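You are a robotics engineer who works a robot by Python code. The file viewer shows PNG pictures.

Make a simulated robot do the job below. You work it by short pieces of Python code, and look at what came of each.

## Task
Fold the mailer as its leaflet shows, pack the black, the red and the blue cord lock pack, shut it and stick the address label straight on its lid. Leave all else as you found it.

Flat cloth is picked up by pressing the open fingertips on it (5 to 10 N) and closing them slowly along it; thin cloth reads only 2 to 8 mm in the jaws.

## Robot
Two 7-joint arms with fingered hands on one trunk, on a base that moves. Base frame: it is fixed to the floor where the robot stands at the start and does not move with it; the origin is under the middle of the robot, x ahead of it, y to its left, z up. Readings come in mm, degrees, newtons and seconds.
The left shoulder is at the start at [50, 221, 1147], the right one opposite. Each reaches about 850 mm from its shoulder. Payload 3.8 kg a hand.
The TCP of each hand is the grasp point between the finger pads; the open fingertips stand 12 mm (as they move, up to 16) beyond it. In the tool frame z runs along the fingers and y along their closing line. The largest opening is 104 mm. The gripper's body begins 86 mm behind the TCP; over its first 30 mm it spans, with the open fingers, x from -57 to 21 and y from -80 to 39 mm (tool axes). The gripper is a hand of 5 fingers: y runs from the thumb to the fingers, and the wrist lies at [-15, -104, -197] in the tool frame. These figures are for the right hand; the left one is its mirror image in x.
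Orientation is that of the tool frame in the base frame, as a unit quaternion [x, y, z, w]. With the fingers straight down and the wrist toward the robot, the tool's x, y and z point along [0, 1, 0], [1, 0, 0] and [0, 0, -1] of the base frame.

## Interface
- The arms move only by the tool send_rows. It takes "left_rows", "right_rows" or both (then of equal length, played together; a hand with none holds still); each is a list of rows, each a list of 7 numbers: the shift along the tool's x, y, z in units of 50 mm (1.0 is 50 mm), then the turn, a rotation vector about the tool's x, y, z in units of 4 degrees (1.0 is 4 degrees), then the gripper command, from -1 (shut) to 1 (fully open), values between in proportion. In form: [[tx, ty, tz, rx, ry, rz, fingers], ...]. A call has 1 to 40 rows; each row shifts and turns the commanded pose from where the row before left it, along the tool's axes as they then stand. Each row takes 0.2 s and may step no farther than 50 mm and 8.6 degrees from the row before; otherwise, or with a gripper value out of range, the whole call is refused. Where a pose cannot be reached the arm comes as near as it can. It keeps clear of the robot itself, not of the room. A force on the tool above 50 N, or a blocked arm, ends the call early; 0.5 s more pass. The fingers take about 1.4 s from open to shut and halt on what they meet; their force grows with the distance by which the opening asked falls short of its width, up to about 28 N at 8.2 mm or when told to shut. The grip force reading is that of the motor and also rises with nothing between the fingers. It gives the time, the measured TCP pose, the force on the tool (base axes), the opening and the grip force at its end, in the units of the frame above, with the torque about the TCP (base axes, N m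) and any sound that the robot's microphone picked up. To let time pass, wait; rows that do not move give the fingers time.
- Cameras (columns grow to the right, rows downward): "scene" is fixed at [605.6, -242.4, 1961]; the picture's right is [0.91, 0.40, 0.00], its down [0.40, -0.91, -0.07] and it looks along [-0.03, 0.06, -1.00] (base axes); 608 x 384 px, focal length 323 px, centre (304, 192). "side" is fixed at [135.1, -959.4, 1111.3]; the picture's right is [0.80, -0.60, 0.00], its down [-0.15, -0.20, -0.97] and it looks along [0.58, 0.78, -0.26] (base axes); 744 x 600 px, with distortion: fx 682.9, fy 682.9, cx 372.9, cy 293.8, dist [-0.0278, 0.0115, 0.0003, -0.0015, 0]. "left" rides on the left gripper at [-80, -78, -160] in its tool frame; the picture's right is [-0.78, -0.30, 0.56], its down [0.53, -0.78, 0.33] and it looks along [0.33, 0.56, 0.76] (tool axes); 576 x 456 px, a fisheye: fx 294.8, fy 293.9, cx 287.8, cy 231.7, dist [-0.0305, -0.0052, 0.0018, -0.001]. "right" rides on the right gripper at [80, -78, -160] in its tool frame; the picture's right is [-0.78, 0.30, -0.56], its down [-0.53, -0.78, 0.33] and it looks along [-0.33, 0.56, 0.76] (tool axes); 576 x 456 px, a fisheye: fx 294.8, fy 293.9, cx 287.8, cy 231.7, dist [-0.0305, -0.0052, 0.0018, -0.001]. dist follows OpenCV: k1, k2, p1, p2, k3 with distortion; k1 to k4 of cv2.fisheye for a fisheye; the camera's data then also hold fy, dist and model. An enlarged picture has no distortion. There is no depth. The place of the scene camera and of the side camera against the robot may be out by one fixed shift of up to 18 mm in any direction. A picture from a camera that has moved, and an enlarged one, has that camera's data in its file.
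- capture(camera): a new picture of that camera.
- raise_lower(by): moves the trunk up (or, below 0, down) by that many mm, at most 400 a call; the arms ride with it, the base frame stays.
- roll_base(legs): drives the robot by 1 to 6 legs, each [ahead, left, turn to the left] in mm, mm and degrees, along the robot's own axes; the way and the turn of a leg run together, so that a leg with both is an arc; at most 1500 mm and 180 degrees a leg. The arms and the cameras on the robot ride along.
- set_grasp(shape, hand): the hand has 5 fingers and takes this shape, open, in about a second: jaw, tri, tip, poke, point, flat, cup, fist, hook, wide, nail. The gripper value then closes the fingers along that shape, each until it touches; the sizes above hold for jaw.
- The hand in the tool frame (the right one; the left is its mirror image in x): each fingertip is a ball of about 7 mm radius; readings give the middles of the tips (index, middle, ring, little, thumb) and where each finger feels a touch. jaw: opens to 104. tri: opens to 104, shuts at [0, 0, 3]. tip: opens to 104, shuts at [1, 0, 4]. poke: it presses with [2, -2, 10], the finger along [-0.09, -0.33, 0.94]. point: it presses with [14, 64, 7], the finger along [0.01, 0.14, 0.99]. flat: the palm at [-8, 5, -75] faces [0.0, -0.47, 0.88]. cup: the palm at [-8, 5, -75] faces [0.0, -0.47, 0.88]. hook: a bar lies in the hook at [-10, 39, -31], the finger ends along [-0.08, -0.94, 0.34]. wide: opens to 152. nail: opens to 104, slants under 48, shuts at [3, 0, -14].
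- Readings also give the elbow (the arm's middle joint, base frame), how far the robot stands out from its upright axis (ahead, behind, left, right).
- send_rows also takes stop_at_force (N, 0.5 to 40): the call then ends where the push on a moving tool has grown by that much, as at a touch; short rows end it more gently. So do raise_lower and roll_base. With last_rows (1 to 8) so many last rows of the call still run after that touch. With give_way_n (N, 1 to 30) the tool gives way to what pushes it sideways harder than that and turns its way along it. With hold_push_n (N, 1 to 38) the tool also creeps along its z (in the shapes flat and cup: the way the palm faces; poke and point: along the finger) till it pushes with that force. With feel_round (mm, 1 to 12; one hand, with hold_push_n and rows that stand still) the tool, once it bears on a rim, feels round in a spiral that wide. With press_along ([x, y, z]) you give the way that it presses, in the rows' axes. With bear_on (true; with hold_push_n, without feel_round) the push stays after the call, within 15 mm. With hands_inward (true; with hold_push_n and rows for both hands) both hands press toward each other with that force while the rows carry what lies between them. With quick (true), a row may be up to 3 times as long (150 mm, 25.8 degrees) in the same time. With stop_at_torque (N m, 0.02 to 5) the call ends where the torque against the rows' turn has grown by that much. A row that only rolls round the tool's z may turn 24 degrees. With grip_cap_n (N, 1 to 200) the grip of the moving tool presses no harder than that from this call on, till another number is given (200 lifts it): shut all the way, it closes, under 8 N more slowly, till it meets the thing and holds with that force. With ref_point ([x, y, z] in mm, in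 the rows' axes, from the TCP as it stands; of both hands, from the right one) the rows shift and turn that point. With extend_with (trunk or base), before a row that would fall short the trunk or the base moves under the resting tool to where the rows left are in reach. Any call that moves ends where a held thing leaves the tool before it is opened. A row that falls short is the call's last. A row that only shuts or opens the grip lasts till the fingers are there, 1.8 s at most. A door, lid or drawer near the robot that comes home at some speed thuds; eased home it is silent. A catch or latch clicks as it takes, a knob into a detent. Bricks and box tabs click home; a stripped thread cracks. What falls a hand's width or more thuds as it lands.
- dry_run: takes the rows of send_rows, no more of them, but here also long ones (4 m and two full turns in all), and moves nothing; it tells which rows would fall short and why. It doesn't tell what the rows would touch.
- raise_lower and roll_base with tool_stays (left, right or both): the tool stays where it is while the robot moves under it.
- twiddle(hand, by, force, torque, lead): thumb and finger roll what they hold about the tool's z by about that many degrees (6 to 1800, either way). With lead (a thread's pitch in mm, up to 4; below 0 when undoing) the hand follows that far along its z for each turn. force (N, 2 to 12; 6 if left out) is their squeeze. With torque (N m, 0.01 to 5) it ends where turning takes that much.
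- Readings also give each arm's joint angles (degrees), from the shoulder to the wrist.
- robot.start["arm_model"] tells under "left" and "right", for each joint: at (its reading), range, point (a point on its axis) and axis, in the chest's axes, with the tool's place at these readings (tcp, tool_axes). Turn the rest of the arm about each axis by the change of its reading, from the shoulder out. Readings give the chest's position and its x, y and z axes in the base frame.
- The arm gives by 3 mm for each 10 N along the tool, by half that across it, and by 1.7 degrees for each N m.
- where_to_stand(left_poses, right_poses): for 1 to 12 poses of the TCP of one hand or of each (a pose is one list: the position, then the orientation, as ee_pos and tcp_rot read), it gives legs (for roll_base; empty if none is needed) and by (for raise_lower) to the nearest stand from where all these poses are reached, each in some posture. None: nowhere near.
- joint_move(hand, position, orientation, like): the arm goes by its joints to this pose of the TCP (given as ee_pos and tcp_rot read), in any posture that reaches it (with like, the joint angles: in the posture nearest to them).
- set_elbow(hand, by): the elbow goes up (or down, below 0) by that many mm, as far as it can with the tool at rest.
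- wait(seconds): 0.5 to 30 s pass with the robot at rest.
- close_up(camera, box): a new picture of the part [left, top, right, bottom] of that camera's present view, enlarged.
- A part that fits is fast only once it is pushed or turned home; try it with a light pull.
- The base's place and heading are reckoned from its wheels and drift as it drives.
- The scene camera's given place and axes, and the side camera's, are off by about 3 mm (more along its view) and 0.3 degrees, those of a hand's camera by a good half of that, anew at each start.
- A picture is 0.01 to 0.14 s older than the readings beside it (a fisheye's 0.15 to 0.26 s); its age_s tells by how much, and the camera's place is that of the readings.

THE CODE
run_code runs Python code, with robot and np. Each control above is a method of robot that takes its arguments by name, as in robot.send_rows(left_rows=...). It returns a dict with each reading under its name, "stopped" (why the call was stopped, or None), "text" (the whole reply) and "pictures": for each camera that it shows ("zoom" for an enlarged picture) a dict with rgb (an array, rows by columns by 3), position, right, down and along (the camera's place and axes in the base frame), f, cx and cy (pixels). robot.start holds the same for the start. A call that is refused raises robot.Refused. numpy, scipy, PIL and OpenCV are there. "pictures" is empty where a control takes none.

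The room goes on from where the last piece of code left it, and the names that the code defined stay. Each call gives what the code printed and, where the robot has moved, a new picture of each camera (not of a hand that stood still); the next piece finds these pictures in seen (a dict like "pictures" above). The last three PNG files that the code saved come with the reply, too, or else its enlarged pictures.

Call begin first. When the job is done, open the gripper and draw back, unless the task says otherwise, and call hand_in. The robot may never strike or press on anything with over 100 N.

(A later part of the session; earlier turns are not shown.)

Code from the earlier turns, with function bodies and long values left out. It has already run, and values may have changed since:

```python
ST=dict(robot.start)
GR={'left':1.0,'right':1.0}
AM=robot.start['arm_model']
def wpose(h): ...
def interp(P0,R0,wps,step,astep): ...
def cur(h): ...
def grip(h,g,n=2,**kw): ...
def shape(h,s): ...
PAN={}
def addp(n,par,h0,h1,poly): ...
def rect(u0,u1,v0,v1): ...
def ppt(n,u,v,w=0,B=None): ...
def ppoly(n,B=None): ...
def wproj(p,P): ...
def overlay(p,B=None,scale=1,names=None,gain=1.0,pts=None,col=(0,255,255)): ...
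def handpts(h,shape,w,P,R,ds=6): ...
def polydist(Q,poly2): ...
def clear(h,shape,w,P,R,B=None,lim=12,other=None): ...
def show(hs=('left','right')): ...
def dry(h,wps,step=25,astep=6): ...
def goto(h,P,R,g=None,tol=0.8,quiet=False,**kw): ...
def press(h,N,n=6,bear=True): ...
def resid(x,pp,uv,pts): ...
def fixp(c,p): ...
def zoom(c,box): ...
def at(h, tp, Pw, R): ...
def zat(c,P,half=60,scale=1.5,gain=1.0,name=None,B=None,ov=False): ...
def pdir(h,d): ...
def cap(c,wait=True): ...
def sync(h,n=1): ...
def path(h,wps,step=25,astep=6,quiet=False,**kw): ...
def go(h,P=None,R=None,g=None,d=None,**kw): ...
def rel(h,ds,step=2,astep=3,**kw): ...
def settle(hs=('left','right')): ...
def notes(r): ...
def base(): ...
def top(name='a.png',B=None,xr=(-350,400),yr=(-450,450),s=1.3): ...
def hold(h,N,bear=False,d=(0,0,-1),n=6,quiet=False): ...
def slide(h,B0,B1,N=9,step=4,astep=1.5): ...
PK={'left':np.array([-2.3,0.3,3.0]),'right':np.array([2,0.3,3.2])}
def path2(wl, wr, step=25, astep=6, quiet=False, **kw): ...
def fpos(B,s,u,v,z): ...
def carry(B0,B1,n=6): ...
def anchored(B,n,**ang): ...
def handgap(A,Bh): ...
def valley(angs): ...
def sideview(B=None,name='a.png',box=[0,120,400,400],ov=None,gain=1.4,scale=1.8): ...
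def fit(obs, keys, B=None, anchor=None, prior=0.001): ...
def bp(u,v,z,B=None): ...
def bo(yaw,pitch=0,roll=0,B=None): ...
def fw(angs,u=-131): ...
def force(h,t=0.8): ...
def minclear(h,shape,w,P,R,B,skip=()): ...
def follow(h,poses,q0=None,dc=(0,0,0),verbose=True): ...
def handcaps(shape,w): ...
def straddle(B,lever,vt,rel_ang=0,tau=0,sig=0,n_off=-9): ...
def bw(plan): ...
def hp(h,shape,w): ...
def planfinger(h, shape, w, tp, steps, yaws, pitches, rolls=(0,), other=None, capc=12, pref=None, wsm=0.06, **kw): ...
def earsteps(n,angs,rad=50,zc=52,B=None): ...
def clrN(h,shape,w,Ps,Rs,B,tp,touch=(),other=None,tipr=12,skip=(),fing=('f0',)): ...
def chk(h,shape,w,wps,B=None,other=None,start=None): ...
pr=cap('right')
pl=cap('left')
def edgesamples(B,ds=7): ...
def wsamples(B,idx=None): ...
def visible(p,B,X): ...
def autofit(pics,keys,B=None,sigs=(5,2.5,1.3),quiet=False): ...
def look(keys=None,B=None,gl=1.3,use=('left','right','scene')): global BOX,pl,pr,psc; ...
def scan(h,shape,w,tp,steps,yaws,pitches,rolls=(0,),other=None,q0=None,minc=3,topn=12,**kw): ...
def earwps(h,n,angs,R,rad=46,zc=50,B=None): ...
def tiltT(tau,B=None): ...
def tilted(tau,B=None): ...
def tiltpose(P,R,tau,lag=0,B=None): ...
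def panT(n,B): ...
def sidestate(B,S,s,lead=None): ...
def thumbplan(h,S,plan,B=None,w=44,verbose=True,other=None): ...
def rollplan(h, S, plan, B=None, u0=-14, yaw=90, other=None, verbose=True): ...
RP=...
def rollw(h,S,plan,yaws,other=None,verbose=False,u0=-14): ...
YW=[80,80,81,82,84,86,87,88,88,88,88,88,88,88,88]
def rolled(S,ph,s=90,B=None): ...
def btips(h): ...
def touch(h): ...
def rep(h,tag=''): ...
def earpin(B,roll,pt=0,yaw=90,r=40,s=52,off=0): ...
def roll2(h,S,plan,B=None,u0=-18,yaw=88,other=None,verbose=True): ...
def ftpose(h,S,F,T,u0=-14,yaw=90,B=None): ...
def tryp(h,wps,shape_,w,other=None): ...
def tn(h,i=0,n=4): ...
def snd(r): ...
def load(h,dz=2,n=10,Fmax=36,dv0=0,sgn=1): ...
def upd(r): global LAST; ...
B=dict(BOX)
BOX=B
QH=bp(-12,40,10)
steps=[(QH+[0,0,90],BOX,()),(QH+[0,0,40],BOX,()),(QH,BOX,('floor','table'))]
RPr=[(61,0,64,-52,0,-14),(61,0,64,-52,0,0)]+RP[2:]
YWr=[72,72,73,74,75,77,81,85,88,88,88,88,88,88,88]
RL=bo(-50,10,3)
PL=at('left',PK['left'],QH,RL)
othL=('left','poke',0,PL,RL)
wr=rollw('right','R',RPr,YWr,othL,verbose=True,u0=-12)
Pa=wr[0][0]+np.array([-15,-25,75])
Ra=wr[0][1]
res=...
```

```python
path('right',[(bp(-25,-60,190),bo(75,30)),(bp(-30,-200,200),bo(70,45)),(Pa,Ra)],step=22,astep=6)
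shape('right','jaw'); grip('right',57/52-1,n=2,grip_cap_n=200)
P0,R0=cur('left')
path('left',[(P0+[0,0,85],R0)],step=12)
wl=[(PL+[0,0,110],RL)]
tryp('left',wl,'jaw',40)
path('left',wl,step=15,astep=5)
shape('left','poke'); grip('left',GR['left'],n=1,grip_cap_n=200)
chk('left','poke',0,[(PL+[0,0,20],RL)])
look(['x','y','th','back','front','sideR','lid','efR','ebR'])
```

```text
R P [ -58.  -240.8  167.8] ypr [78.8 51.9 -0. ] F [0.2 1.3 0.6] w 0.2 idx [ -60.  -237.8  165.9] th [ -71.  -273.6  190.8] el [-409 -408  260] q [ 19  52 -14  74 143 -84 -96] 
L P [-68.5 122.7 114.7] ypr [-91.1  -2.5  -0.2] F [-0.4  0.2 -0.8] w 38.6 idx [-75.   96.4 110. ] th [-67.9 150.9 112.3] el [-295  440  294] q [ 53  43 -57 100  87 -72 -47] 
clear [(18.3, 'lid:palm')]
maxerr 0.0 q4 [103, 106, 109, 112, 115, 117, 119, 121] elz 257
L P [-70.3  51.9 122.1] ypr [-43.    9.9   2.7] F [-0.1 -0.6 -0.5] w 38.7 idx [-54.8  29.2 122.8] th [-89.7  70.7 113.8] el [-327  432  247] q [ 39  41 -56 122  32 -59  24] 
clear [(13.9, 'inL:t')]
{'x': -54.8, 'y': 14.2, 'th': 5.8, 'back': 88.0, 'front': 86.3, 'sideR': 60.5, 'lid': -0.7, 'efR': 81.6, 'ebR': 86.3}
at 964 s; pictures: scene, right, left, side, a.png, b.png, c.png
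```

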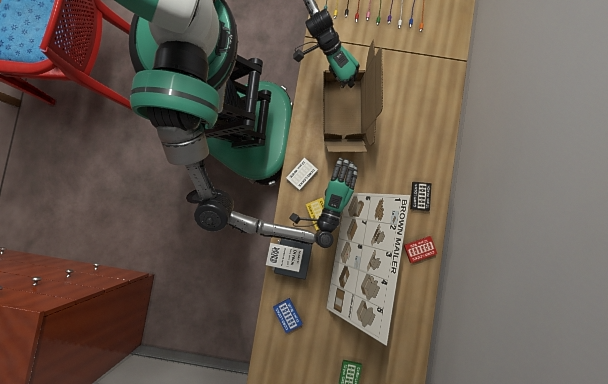

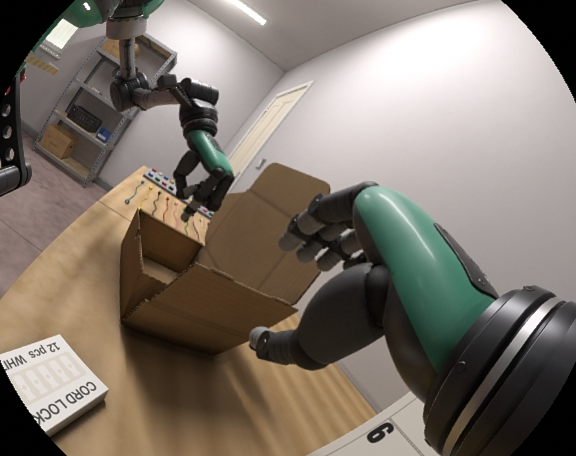

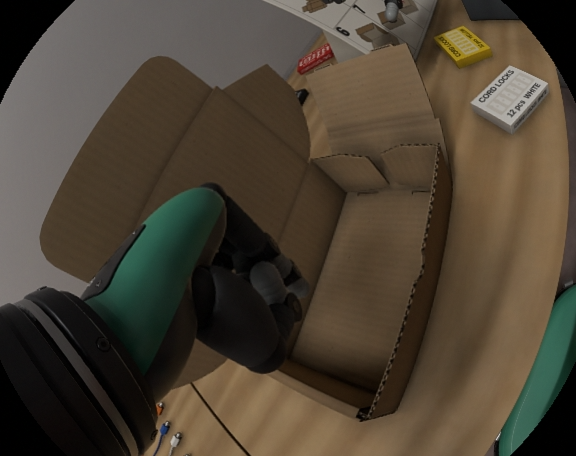

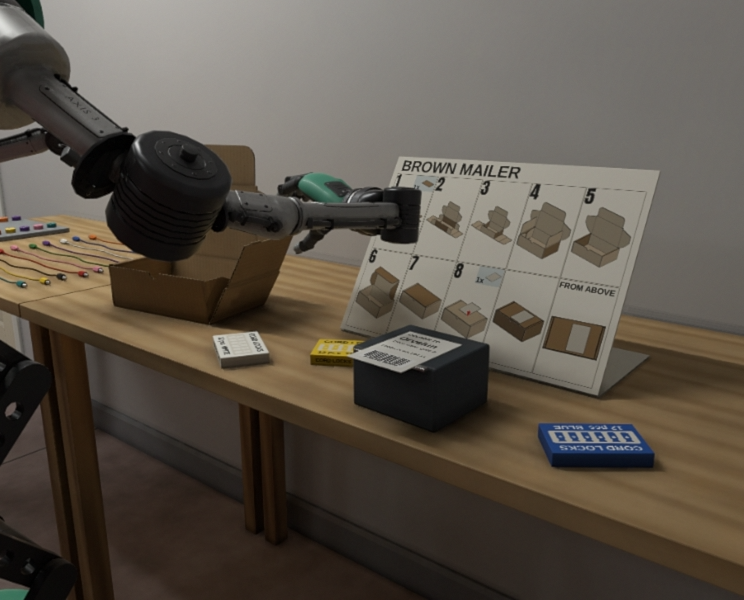

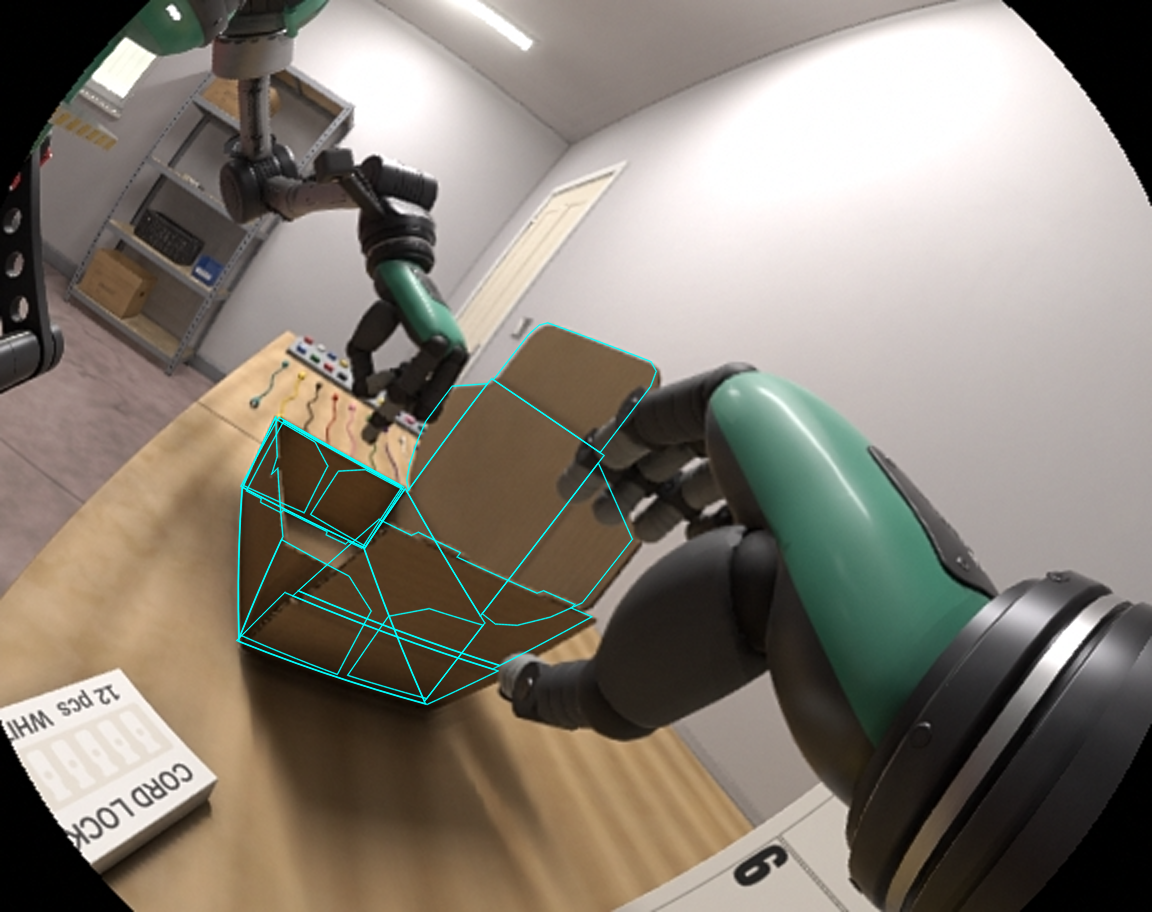

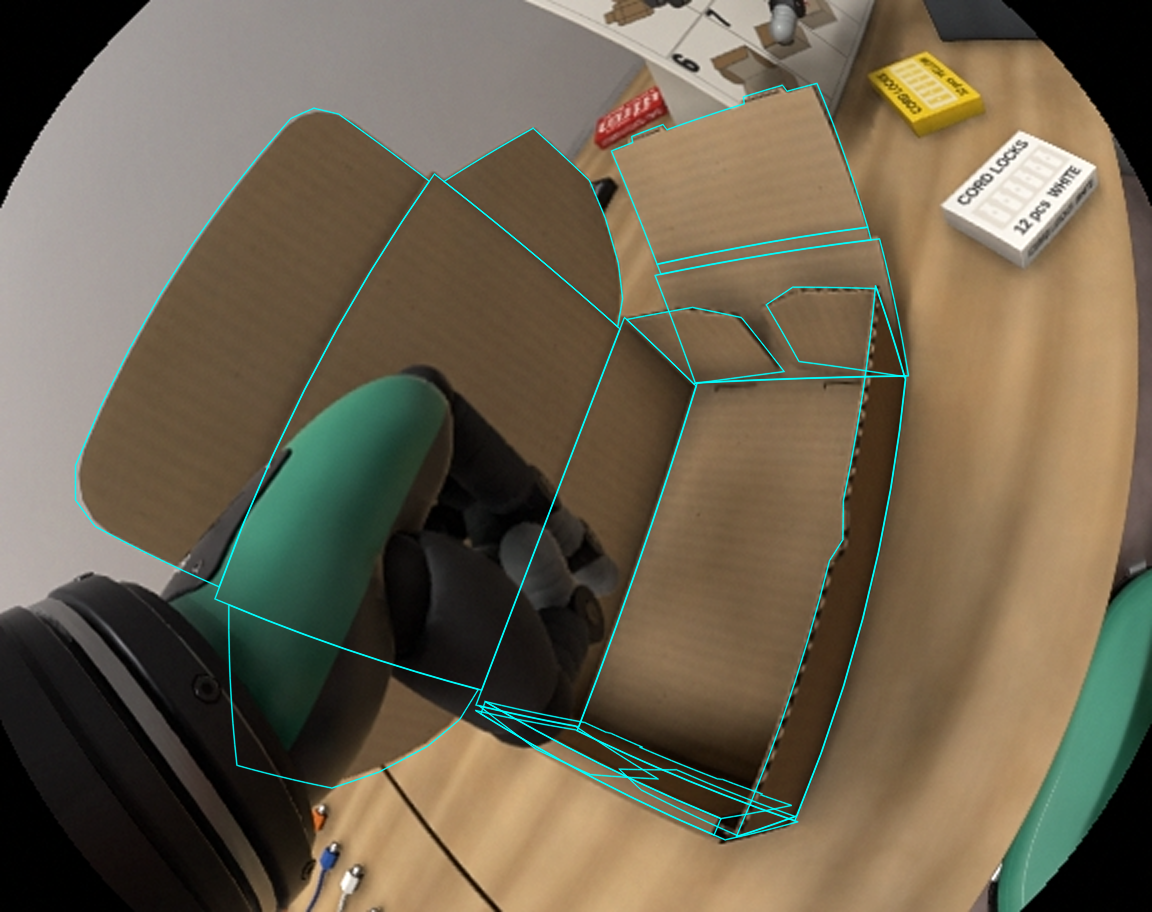

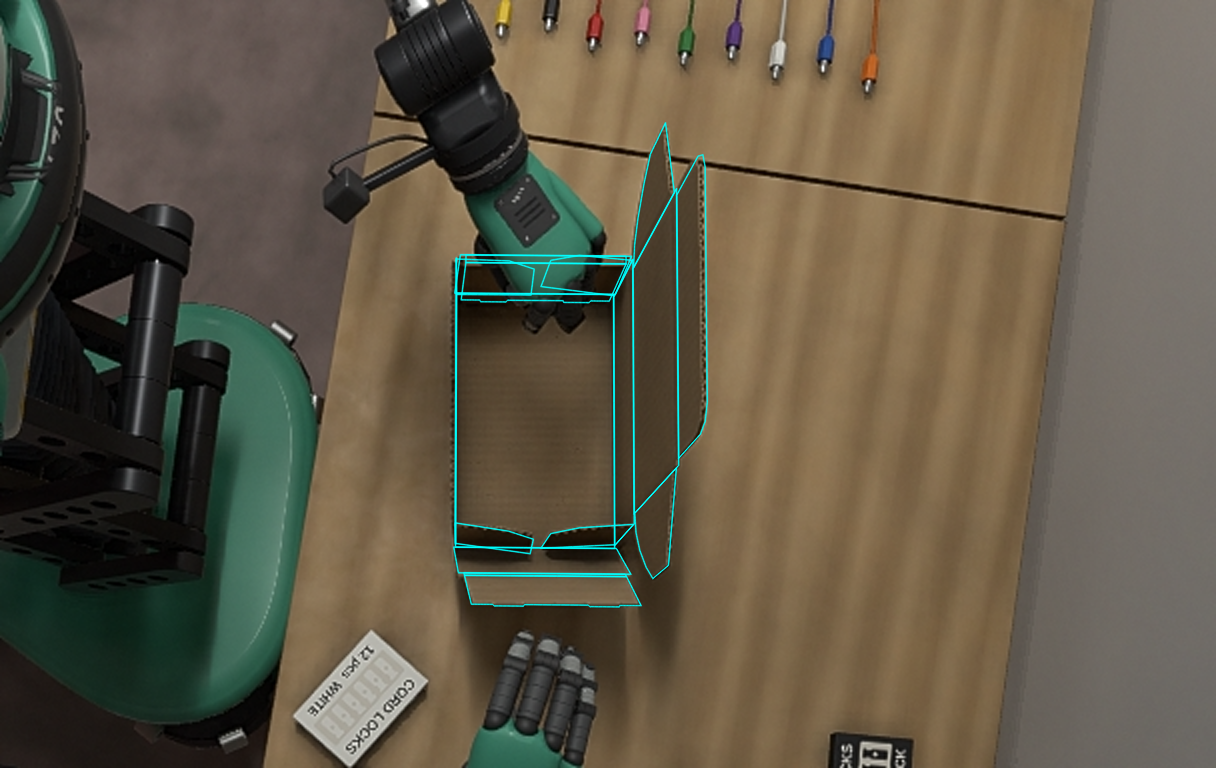

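```python
QH=bp(-10,36,10); RL=bo(-50,10,3); PL=at('left',PK['left'],QH,RL)
chk('left','poke',0,[(PL+[0,0,8],RL)])
path('left',[(PL+[0,0,8],RL)],step=15)
hold('left',18,bear=True,n=8)
print(btips('left')[0])
othL=('left','poke',0,*wpose('left'))
wr=rollw('right','R',RPr,YWr,othL,verbose=False,u0=-12)
chk('right','jaw',57,[(wr[0][0]+[0,-8,30],wr[0][1]),wr[0][:2]],other=othL)
path('right',[(wr[0][0]+[0,-8,30],wr[0][1],wr[0][2]),wr[0]],step=12)
for i in range(1,5):
    path('right',[wr[i]],step=7,astep=3,quiet=True); rep('right',str(RPr[i]))
look(['x','y','th','back','front','sideR','spineR','inR','lid','efR','ebR'],rolled('R',24,90))
```

```text
clear [(6.8, 'floor:f0')]
L P [-66.6  51.2  20. ] ypr [-44.3  10.1   3.1] F [ 0.1  0.6 -0.9] w 0.0 idx [-67.   48.8  17.4] th [-79.2  52.8  59.7] el [-348  420  220] q [ 32  38 -60 109  25 -45  20] 
L P [-63.7  50.3  13.6] ypr [-44.3  10.9   3.3] F [ 1.5  2.4 18. ] w 0.0 idx [-67.1  50.   10.7] th [-76.7  52.2  53.1] el [-350  416  218] q [ 31  38 -60 108  24 -43  20] {'touch': [[-4.7, 0.8, 10.6], None, None, None, None]}
[-8.6 36.8 10.7]
clear [(15.8, 'inR:f0'), (9.7, 'inR:f0')]
R P [ -46.7 -213.5   92.9] ypr [77.7 52.  -0.2] F [ 0.4  0.4 -0.3] w 56.7 idx [ -47.2 -187.5  117.4] th [ -50.7 -233.1   63.5] el [-386 -371  230] q [  22   42  -18   63  137  -84 -104] 
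(61, 0, 64, -52, 0, 0) [0.3 0.  0.7] [[-13.0, -190.3, 124.6], [2.9, -195.1, 125.8], [-21.1, -235.3, 70.7]] w 56.7 gf 0.0 []
(72, 10, 62, -52, 0, 0) [ 1.  -0.   0.1] [[-10.5, -154.2, 137.2], [5.5, -158.7, 138.3], [-17.8, -199.3, 83.2]] w 56.6 gf 0.1 []
(82, 16, 60, -54, 0, 0) [ 0.6 -0.8  0.9] [[-15.3, -124.7, 143.4], [0.9, -128.4, 144.0], [-20.9, -167.8, 87.4]] w 56.6 gf 0.0 [True, False, False, False, False]
(90, 24, 57, -55, 0, 0) [-0.8 -0.4 -0.1] [[-14.5, -93.7, 139.0], [1.7, -98.4, 139.3], [-19.2, -137.0, 81.9]] w 58.3 gf 0.1 [True, False, False, False, False]
{'x': -61.2, 'y': 17.9, 'th': 6.1, 'back': 87.9, 'front': 86.6, 'sideR': 87.0, 'spineR': 17.3, 'inR': 12.0, 'lid': -1.1, 'efR': 72.5, 'ebR': 92.7}
at 979 s; pictures: scene, right, left, side, a.png, b.png, c.png
```

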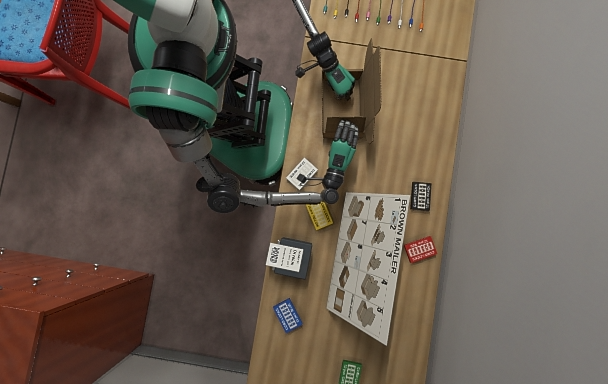

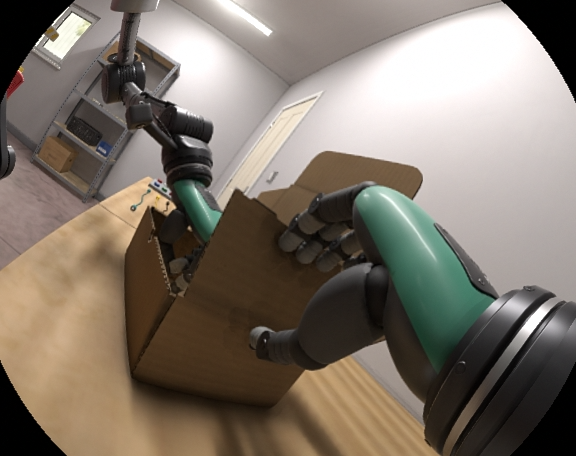

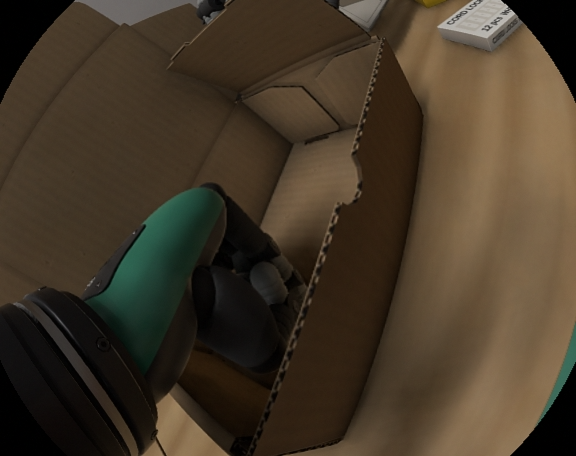

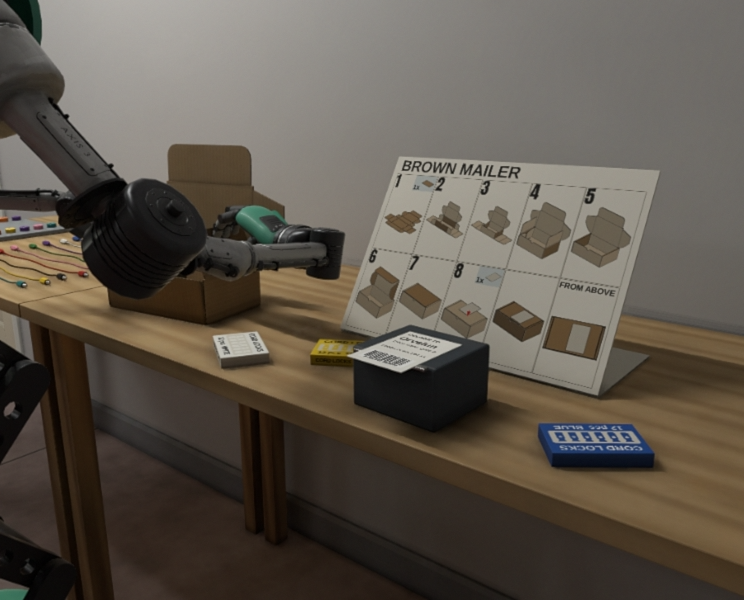

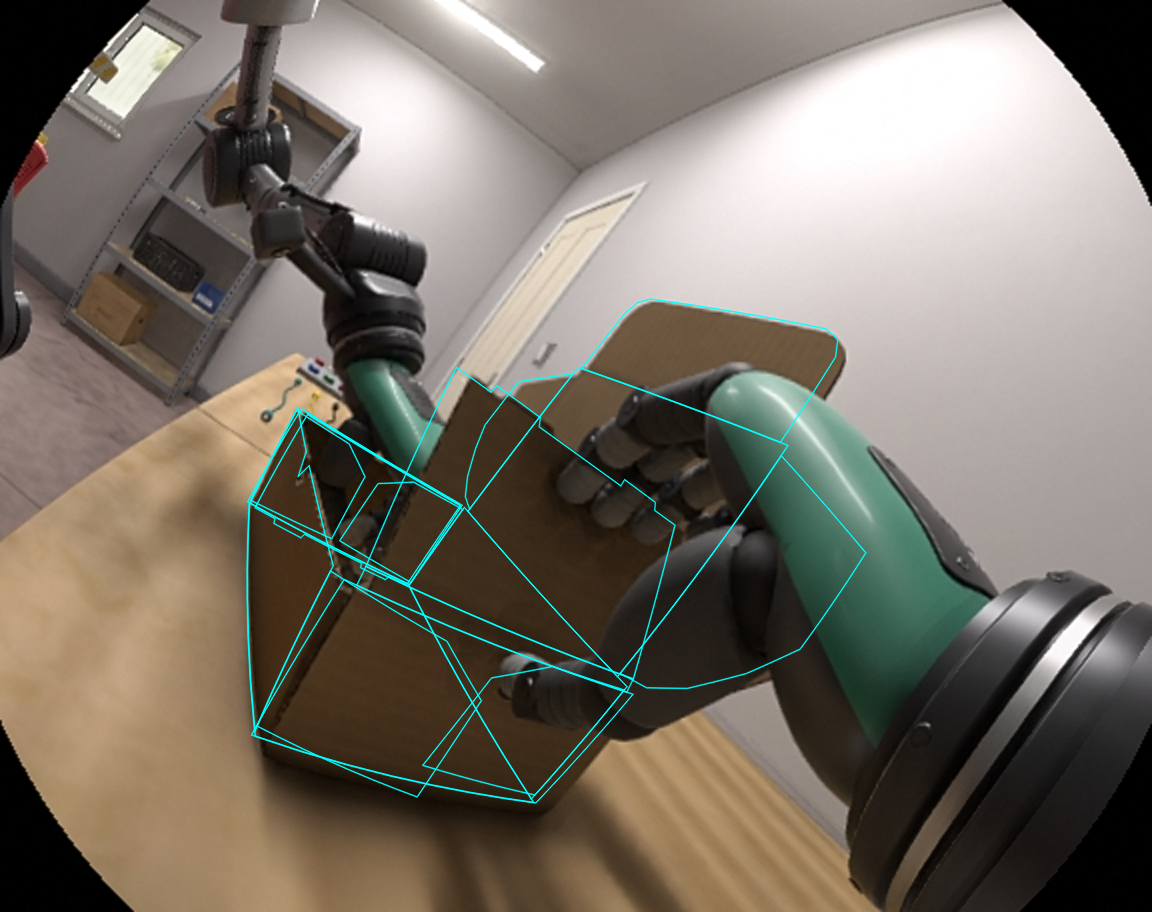

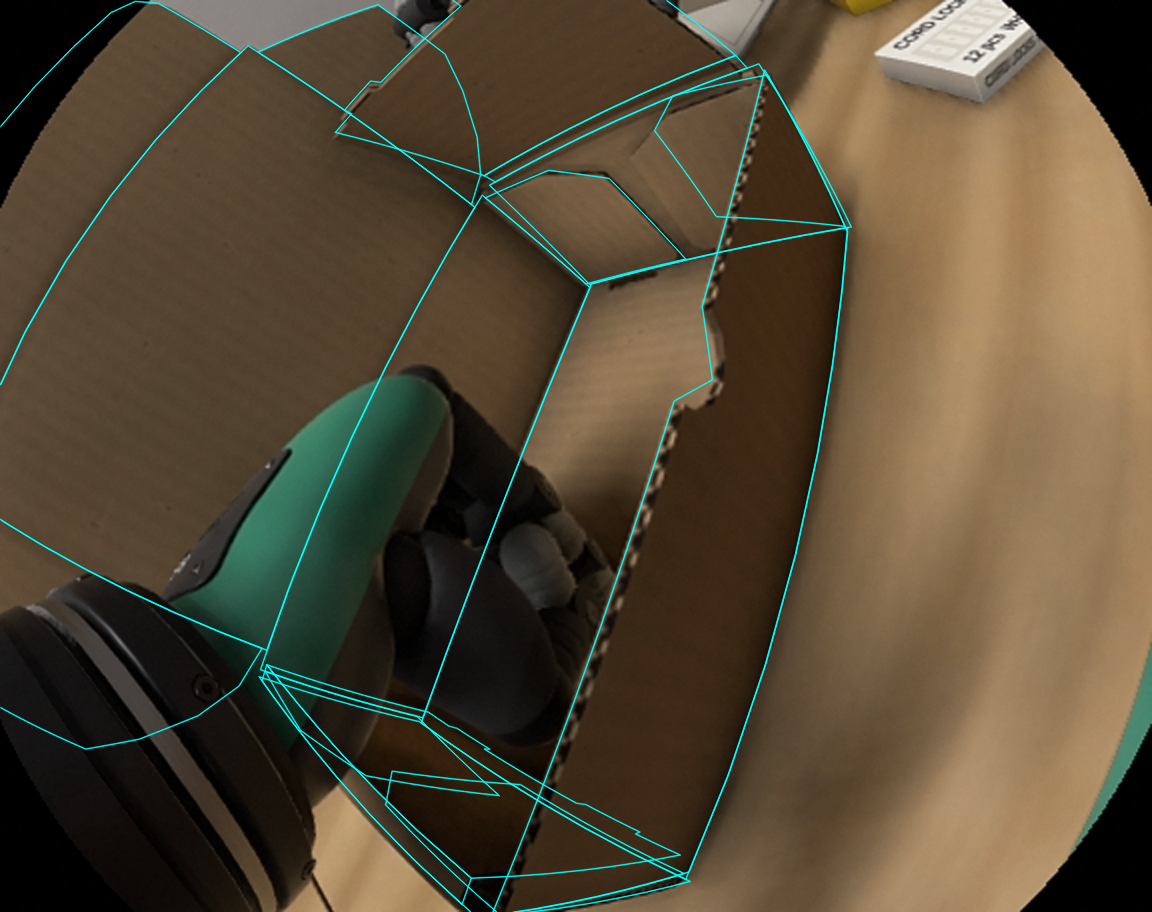

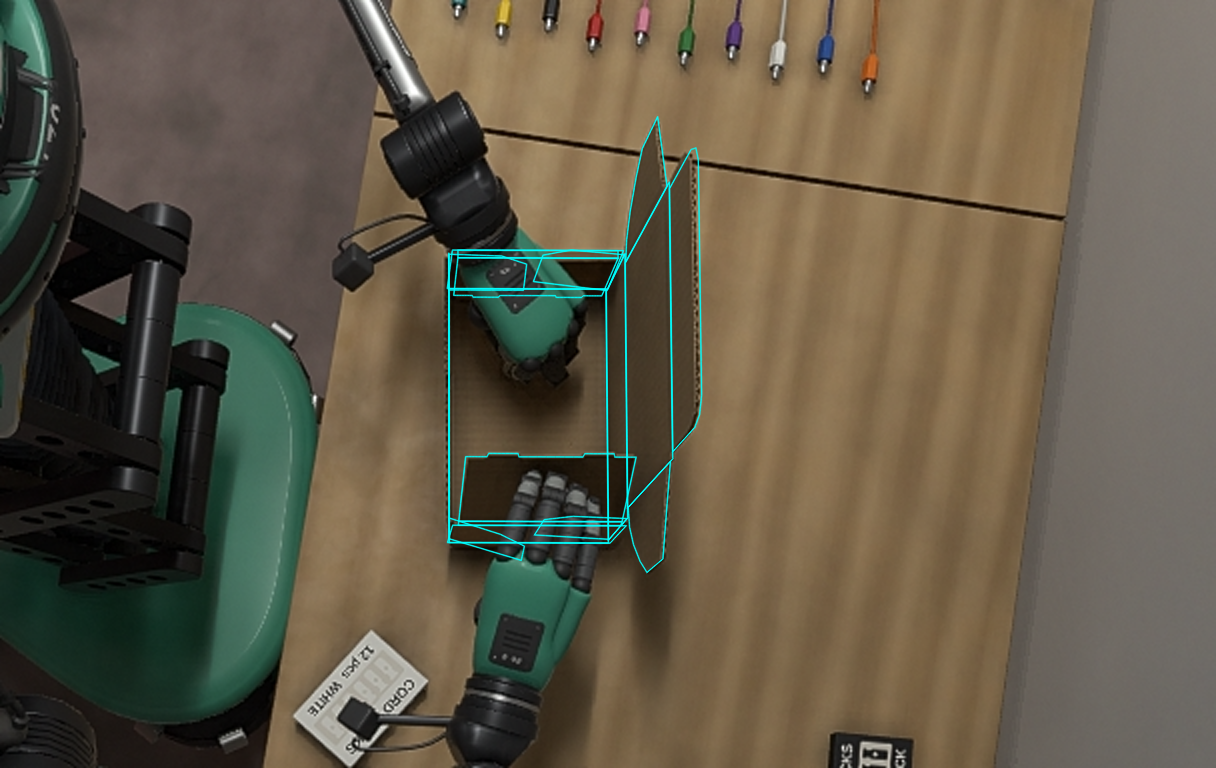

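```python
BOX['efR']=90; BOX['ebR']=90
B=autofit([pl,pr,psc],['x','y','th','sideR','spineR','inR'],BOX); BOX=B
show('left')
BOX['y']=min(BOX['y'],16.5)
wr=rollw('right','R',RPr,YWr,othL,verbose=False,u0=-12)
for i in range(5,9):
    r=path('right',[wr[i]],step=5,astep=3,quiet=True); rep('right',str(RPr[i]))
    if np.linalg.norm(force('right',0.5))>6: break
look(['back','front','sideR','spineR','inR','lid'],rolled('R',RPr[i][1],90))
```

```text
{'x': -61.1, 'y': 17.9, 'th': 6.2, 'sideR': 87.0, 'spineR': 28.1, 'inR': 0.1}
L P [-65.7  49.9   9.5] ypr [-44.4  10.5   3.1] F [-3.6  3.2 17.8] w 0.0 idx [-75.2  54.5  10.6] th [-79.3  51.6  48.4] el [-350  416  217] q [ 31  38 -61 107  24 -43  20] {'touch': [[-7.6, -9.6, 5.0], None, None, None, None]}
(90, 45, 53, -54, 0, 0) [-0.8 -1.6  1.3] [[-14.0, -78.3, 125.7], [2.7, -81.9, 126.6], [-17.0, -121.9, 69.6]] w 57.1 gf 0.2 [True, False, False, False, True]
(90, 60, 51, 66, 0, 0) [ 1.2 -0.7  2.6] [[-15.0, -68.1, 116.1], [1.9, -72.0, 115.6], [-17.0, -121.9, 68.2]] w 56.8 gf 0.0 [True, False, False, False, True]
(90, 75, 50, 63, 1, 0) [-1.5 -3.7  3.4] [[-16.3, -67.3, 101.0], [1.7, -68.5, 102.1], [-15.2, -122.6, 64.6]] w 50.8 gf 1.0 [True, False, False, False, True]
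(90, 90, 50, 60, 1.5, 0) [ 1.1 -1.9  1.9] [[-16.1, -59.3, 90.2], [-0.2, -58.8, 91.3], [-12.9, -122.4, 60.5]] w 55.1 gf 0.1 [False, True, False, False, True]
{'back': 90.1, 'front': 87.1, 'sideR': 89.5, 'spineR': 56.1, 'inR': 31.7, 'lid': -5.0}
at 989 s; pictures: scene, right, side, a.png, b.png, c.png
```

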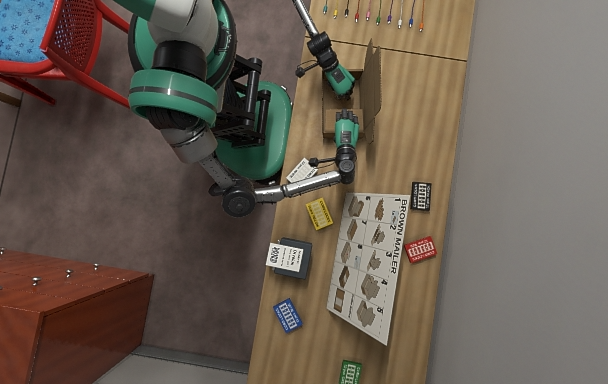

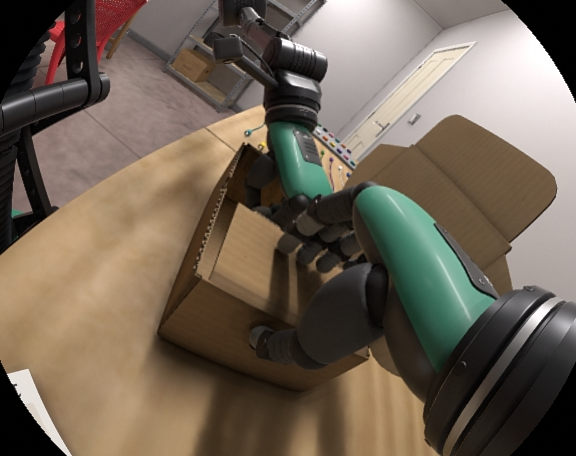

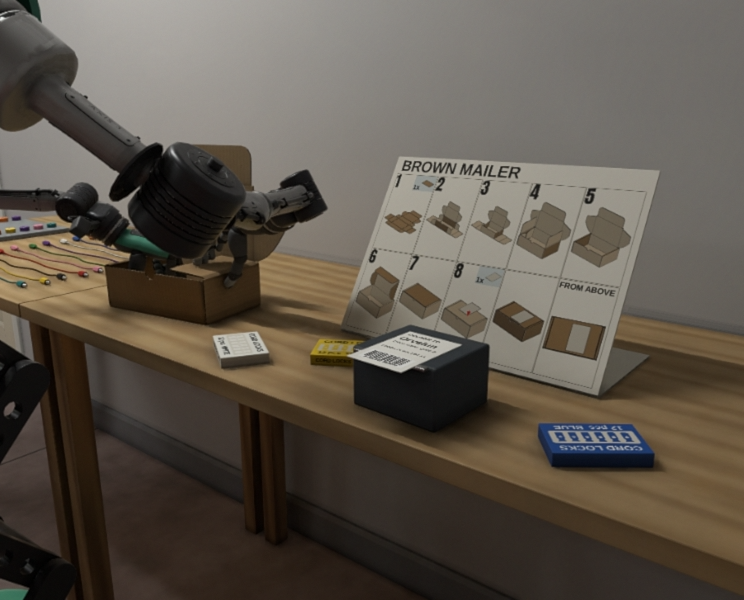

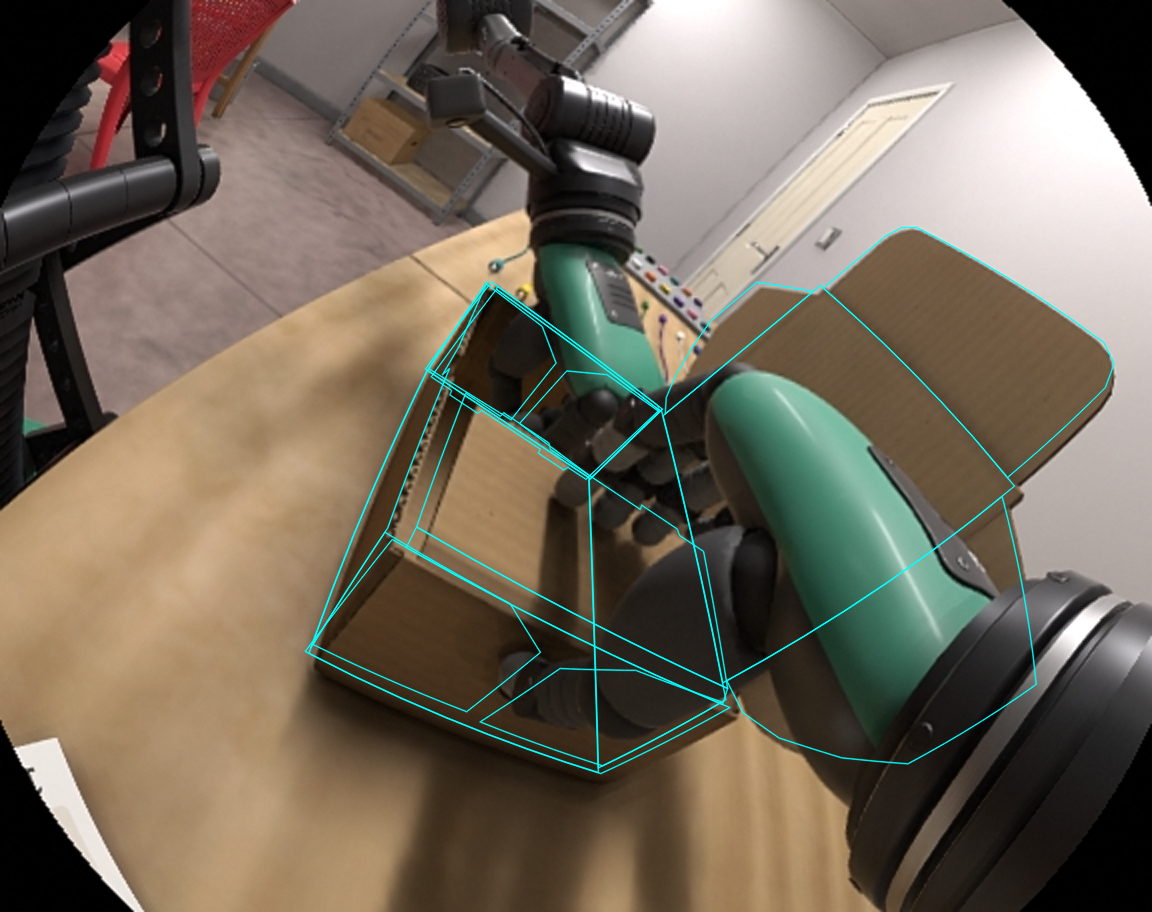

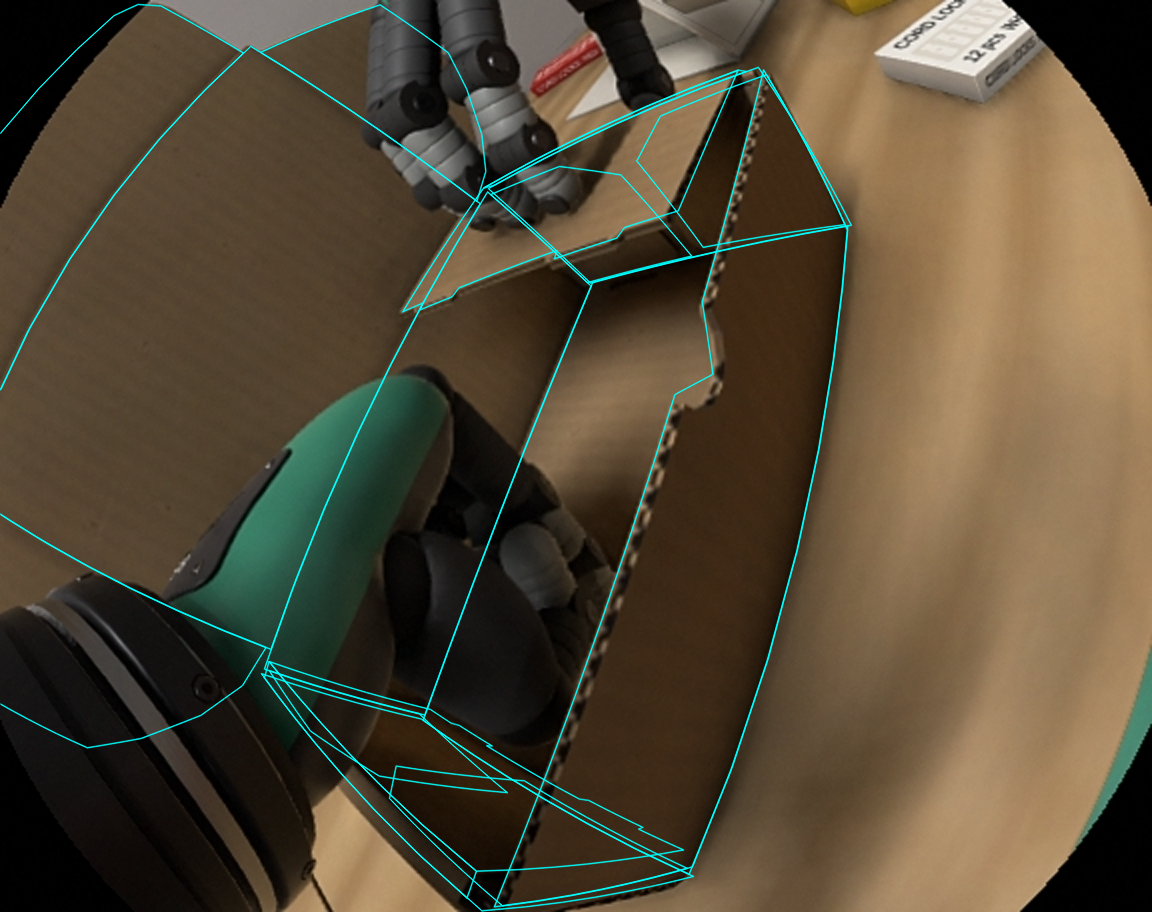

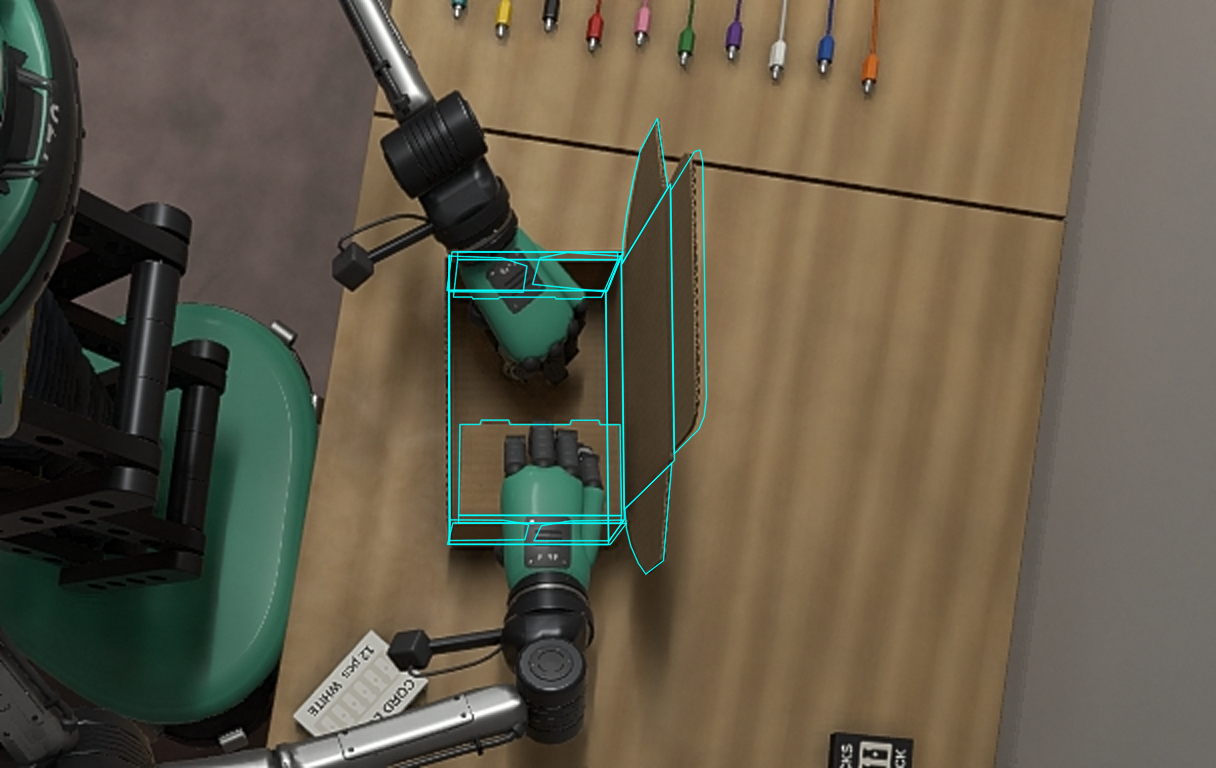

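```python
RP3=[(90, 105, 50, 57, 1.5, 0), (90, 120, 49, 54, 1.5, 0), (90, 135, 48, 51, 1.5, 0), (90, 148, 47, 48, 1.5, 0),(90, 158, 47, 45, 1.5, 0)]
w3=roll2('right','R',RP3,u0=-14,yaw=88,other=('left','poke',0,*wpose('left')))
for i in range(len(w3)):
    r=path('right',[w3[i]],step=4,astep=3,quiet=True); rep('right',str(RP3[i]))
    if np.linalg.norm(force('right',0.5))>7 or ST['right_gripper_force']>8: break
show('left')
look(['back','front','sideR','spineR','inR','lid'],rolled('R',RP3[i][1],90))
z=zat('left',bp(0,-100,20),60,1.5,2.8,'c.png')
```

```text
90 105 P [-65. -74.  70.] pt 17 w 52.4 {'sideR': ('t', -1), 'spineR': ('t', 4), 'inR': ('f1', 0), 'efR': ('t', 1)}
90 120 P [-65. -75.  62.] pt 8 w 47.0 {'sideR': ('t', -2), 'spineR': ('t', 2), 'inR': ('f1', 0), 'efR': ('t', 1)}
90 135 P [-65. -78.  55.] pt 0 w 40.2 {'sideR': ('t', -2), 'spineR': ('t', 1), 'inR': ('f1', 0), 'efR': ('t', 1)}
90 148 P [-65. -81.  49.] pt -6 w 32.9 {'sideR': ('t', -2), 'spineR': ('t', 0), 'inR': ('f1', 0), 'efR': ('t', 1)}
90 158 P [-64. -84.  45.] pt -11 w 26.9 {'sideR': ('t', -2), 'spineR': ('t', -1), 'inR': ('f1', 0), 'efR': ('t', 0)}
(90, 105, 50, 57, 1.5, 0) [ 1.1 -1.4  1.2] [[-19.9, -58.0, 76.9], [-2.0, -57.0, 77.9], [-14.8, -122.0, 57.8]] w 51.9 gf 1.4 [False, True, False, False, True]
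off by [ 0.3 -3.1  2.6]
(90, 120, 49, 54, 1.5, 0) [-0.2 -2.8  3. ] [[-20.8, -62.3, 65.3], [-2.7, -61.9, 66.2], [-16.0, -121.9, 56.8]] w 45.1 gf 0.9 [False, True, False, False, True]
(90, 135, 48, 51, 1.5, 0) [-0.7 -1.9  3.5] [[-19.4, -68.4, 52.2], [-2.9, -66.8, 54.1], [-16.1, -120.5, 52.9]] w 38.2 gf 0.9 [False, False, True, False, True]
(90, 148, 47, 48, 1.5, 0) [-0.  -0.4  2.6] [[-20.4, -77.2, 45.2], [-3.7, -76.0, 44.2], [-15.3, -122.3, 51.9]] w 31.3 gf 1.5 [True, True, False, False, True]
(90, 158, 47, 45, 1.5, 0) [ 0.  -1.3  3.6] [[-20.6, -79.9, 38.9], [-3.5, -79.8, 40.3], [-15.6, -120.6, 47.6]] w 27.2 gf 1.7 [True, False, False, False, True]
L P [-64.9  48.5  10.9] ypr [-44.3  10.4   3.2] F [-1.1  2.5 17.4] w 0.0 idx [-76.2  53.2  11.5] th [-78.3  50.4  50.6] el [-352  416  215] q [ 31  38 -61 107  24 -43  20] {'touch': [[-6.9, -11.1, 5.6], None, None, None, None]}
{'back': 86.9, 'front': 86.5, 'sideR': 88.5, 'spineR': 83.5, 'inR': 68.0, 'lid': 0.6}
at 1001 s; pictures: scene, right, side, a.png, b.png, c.png
```

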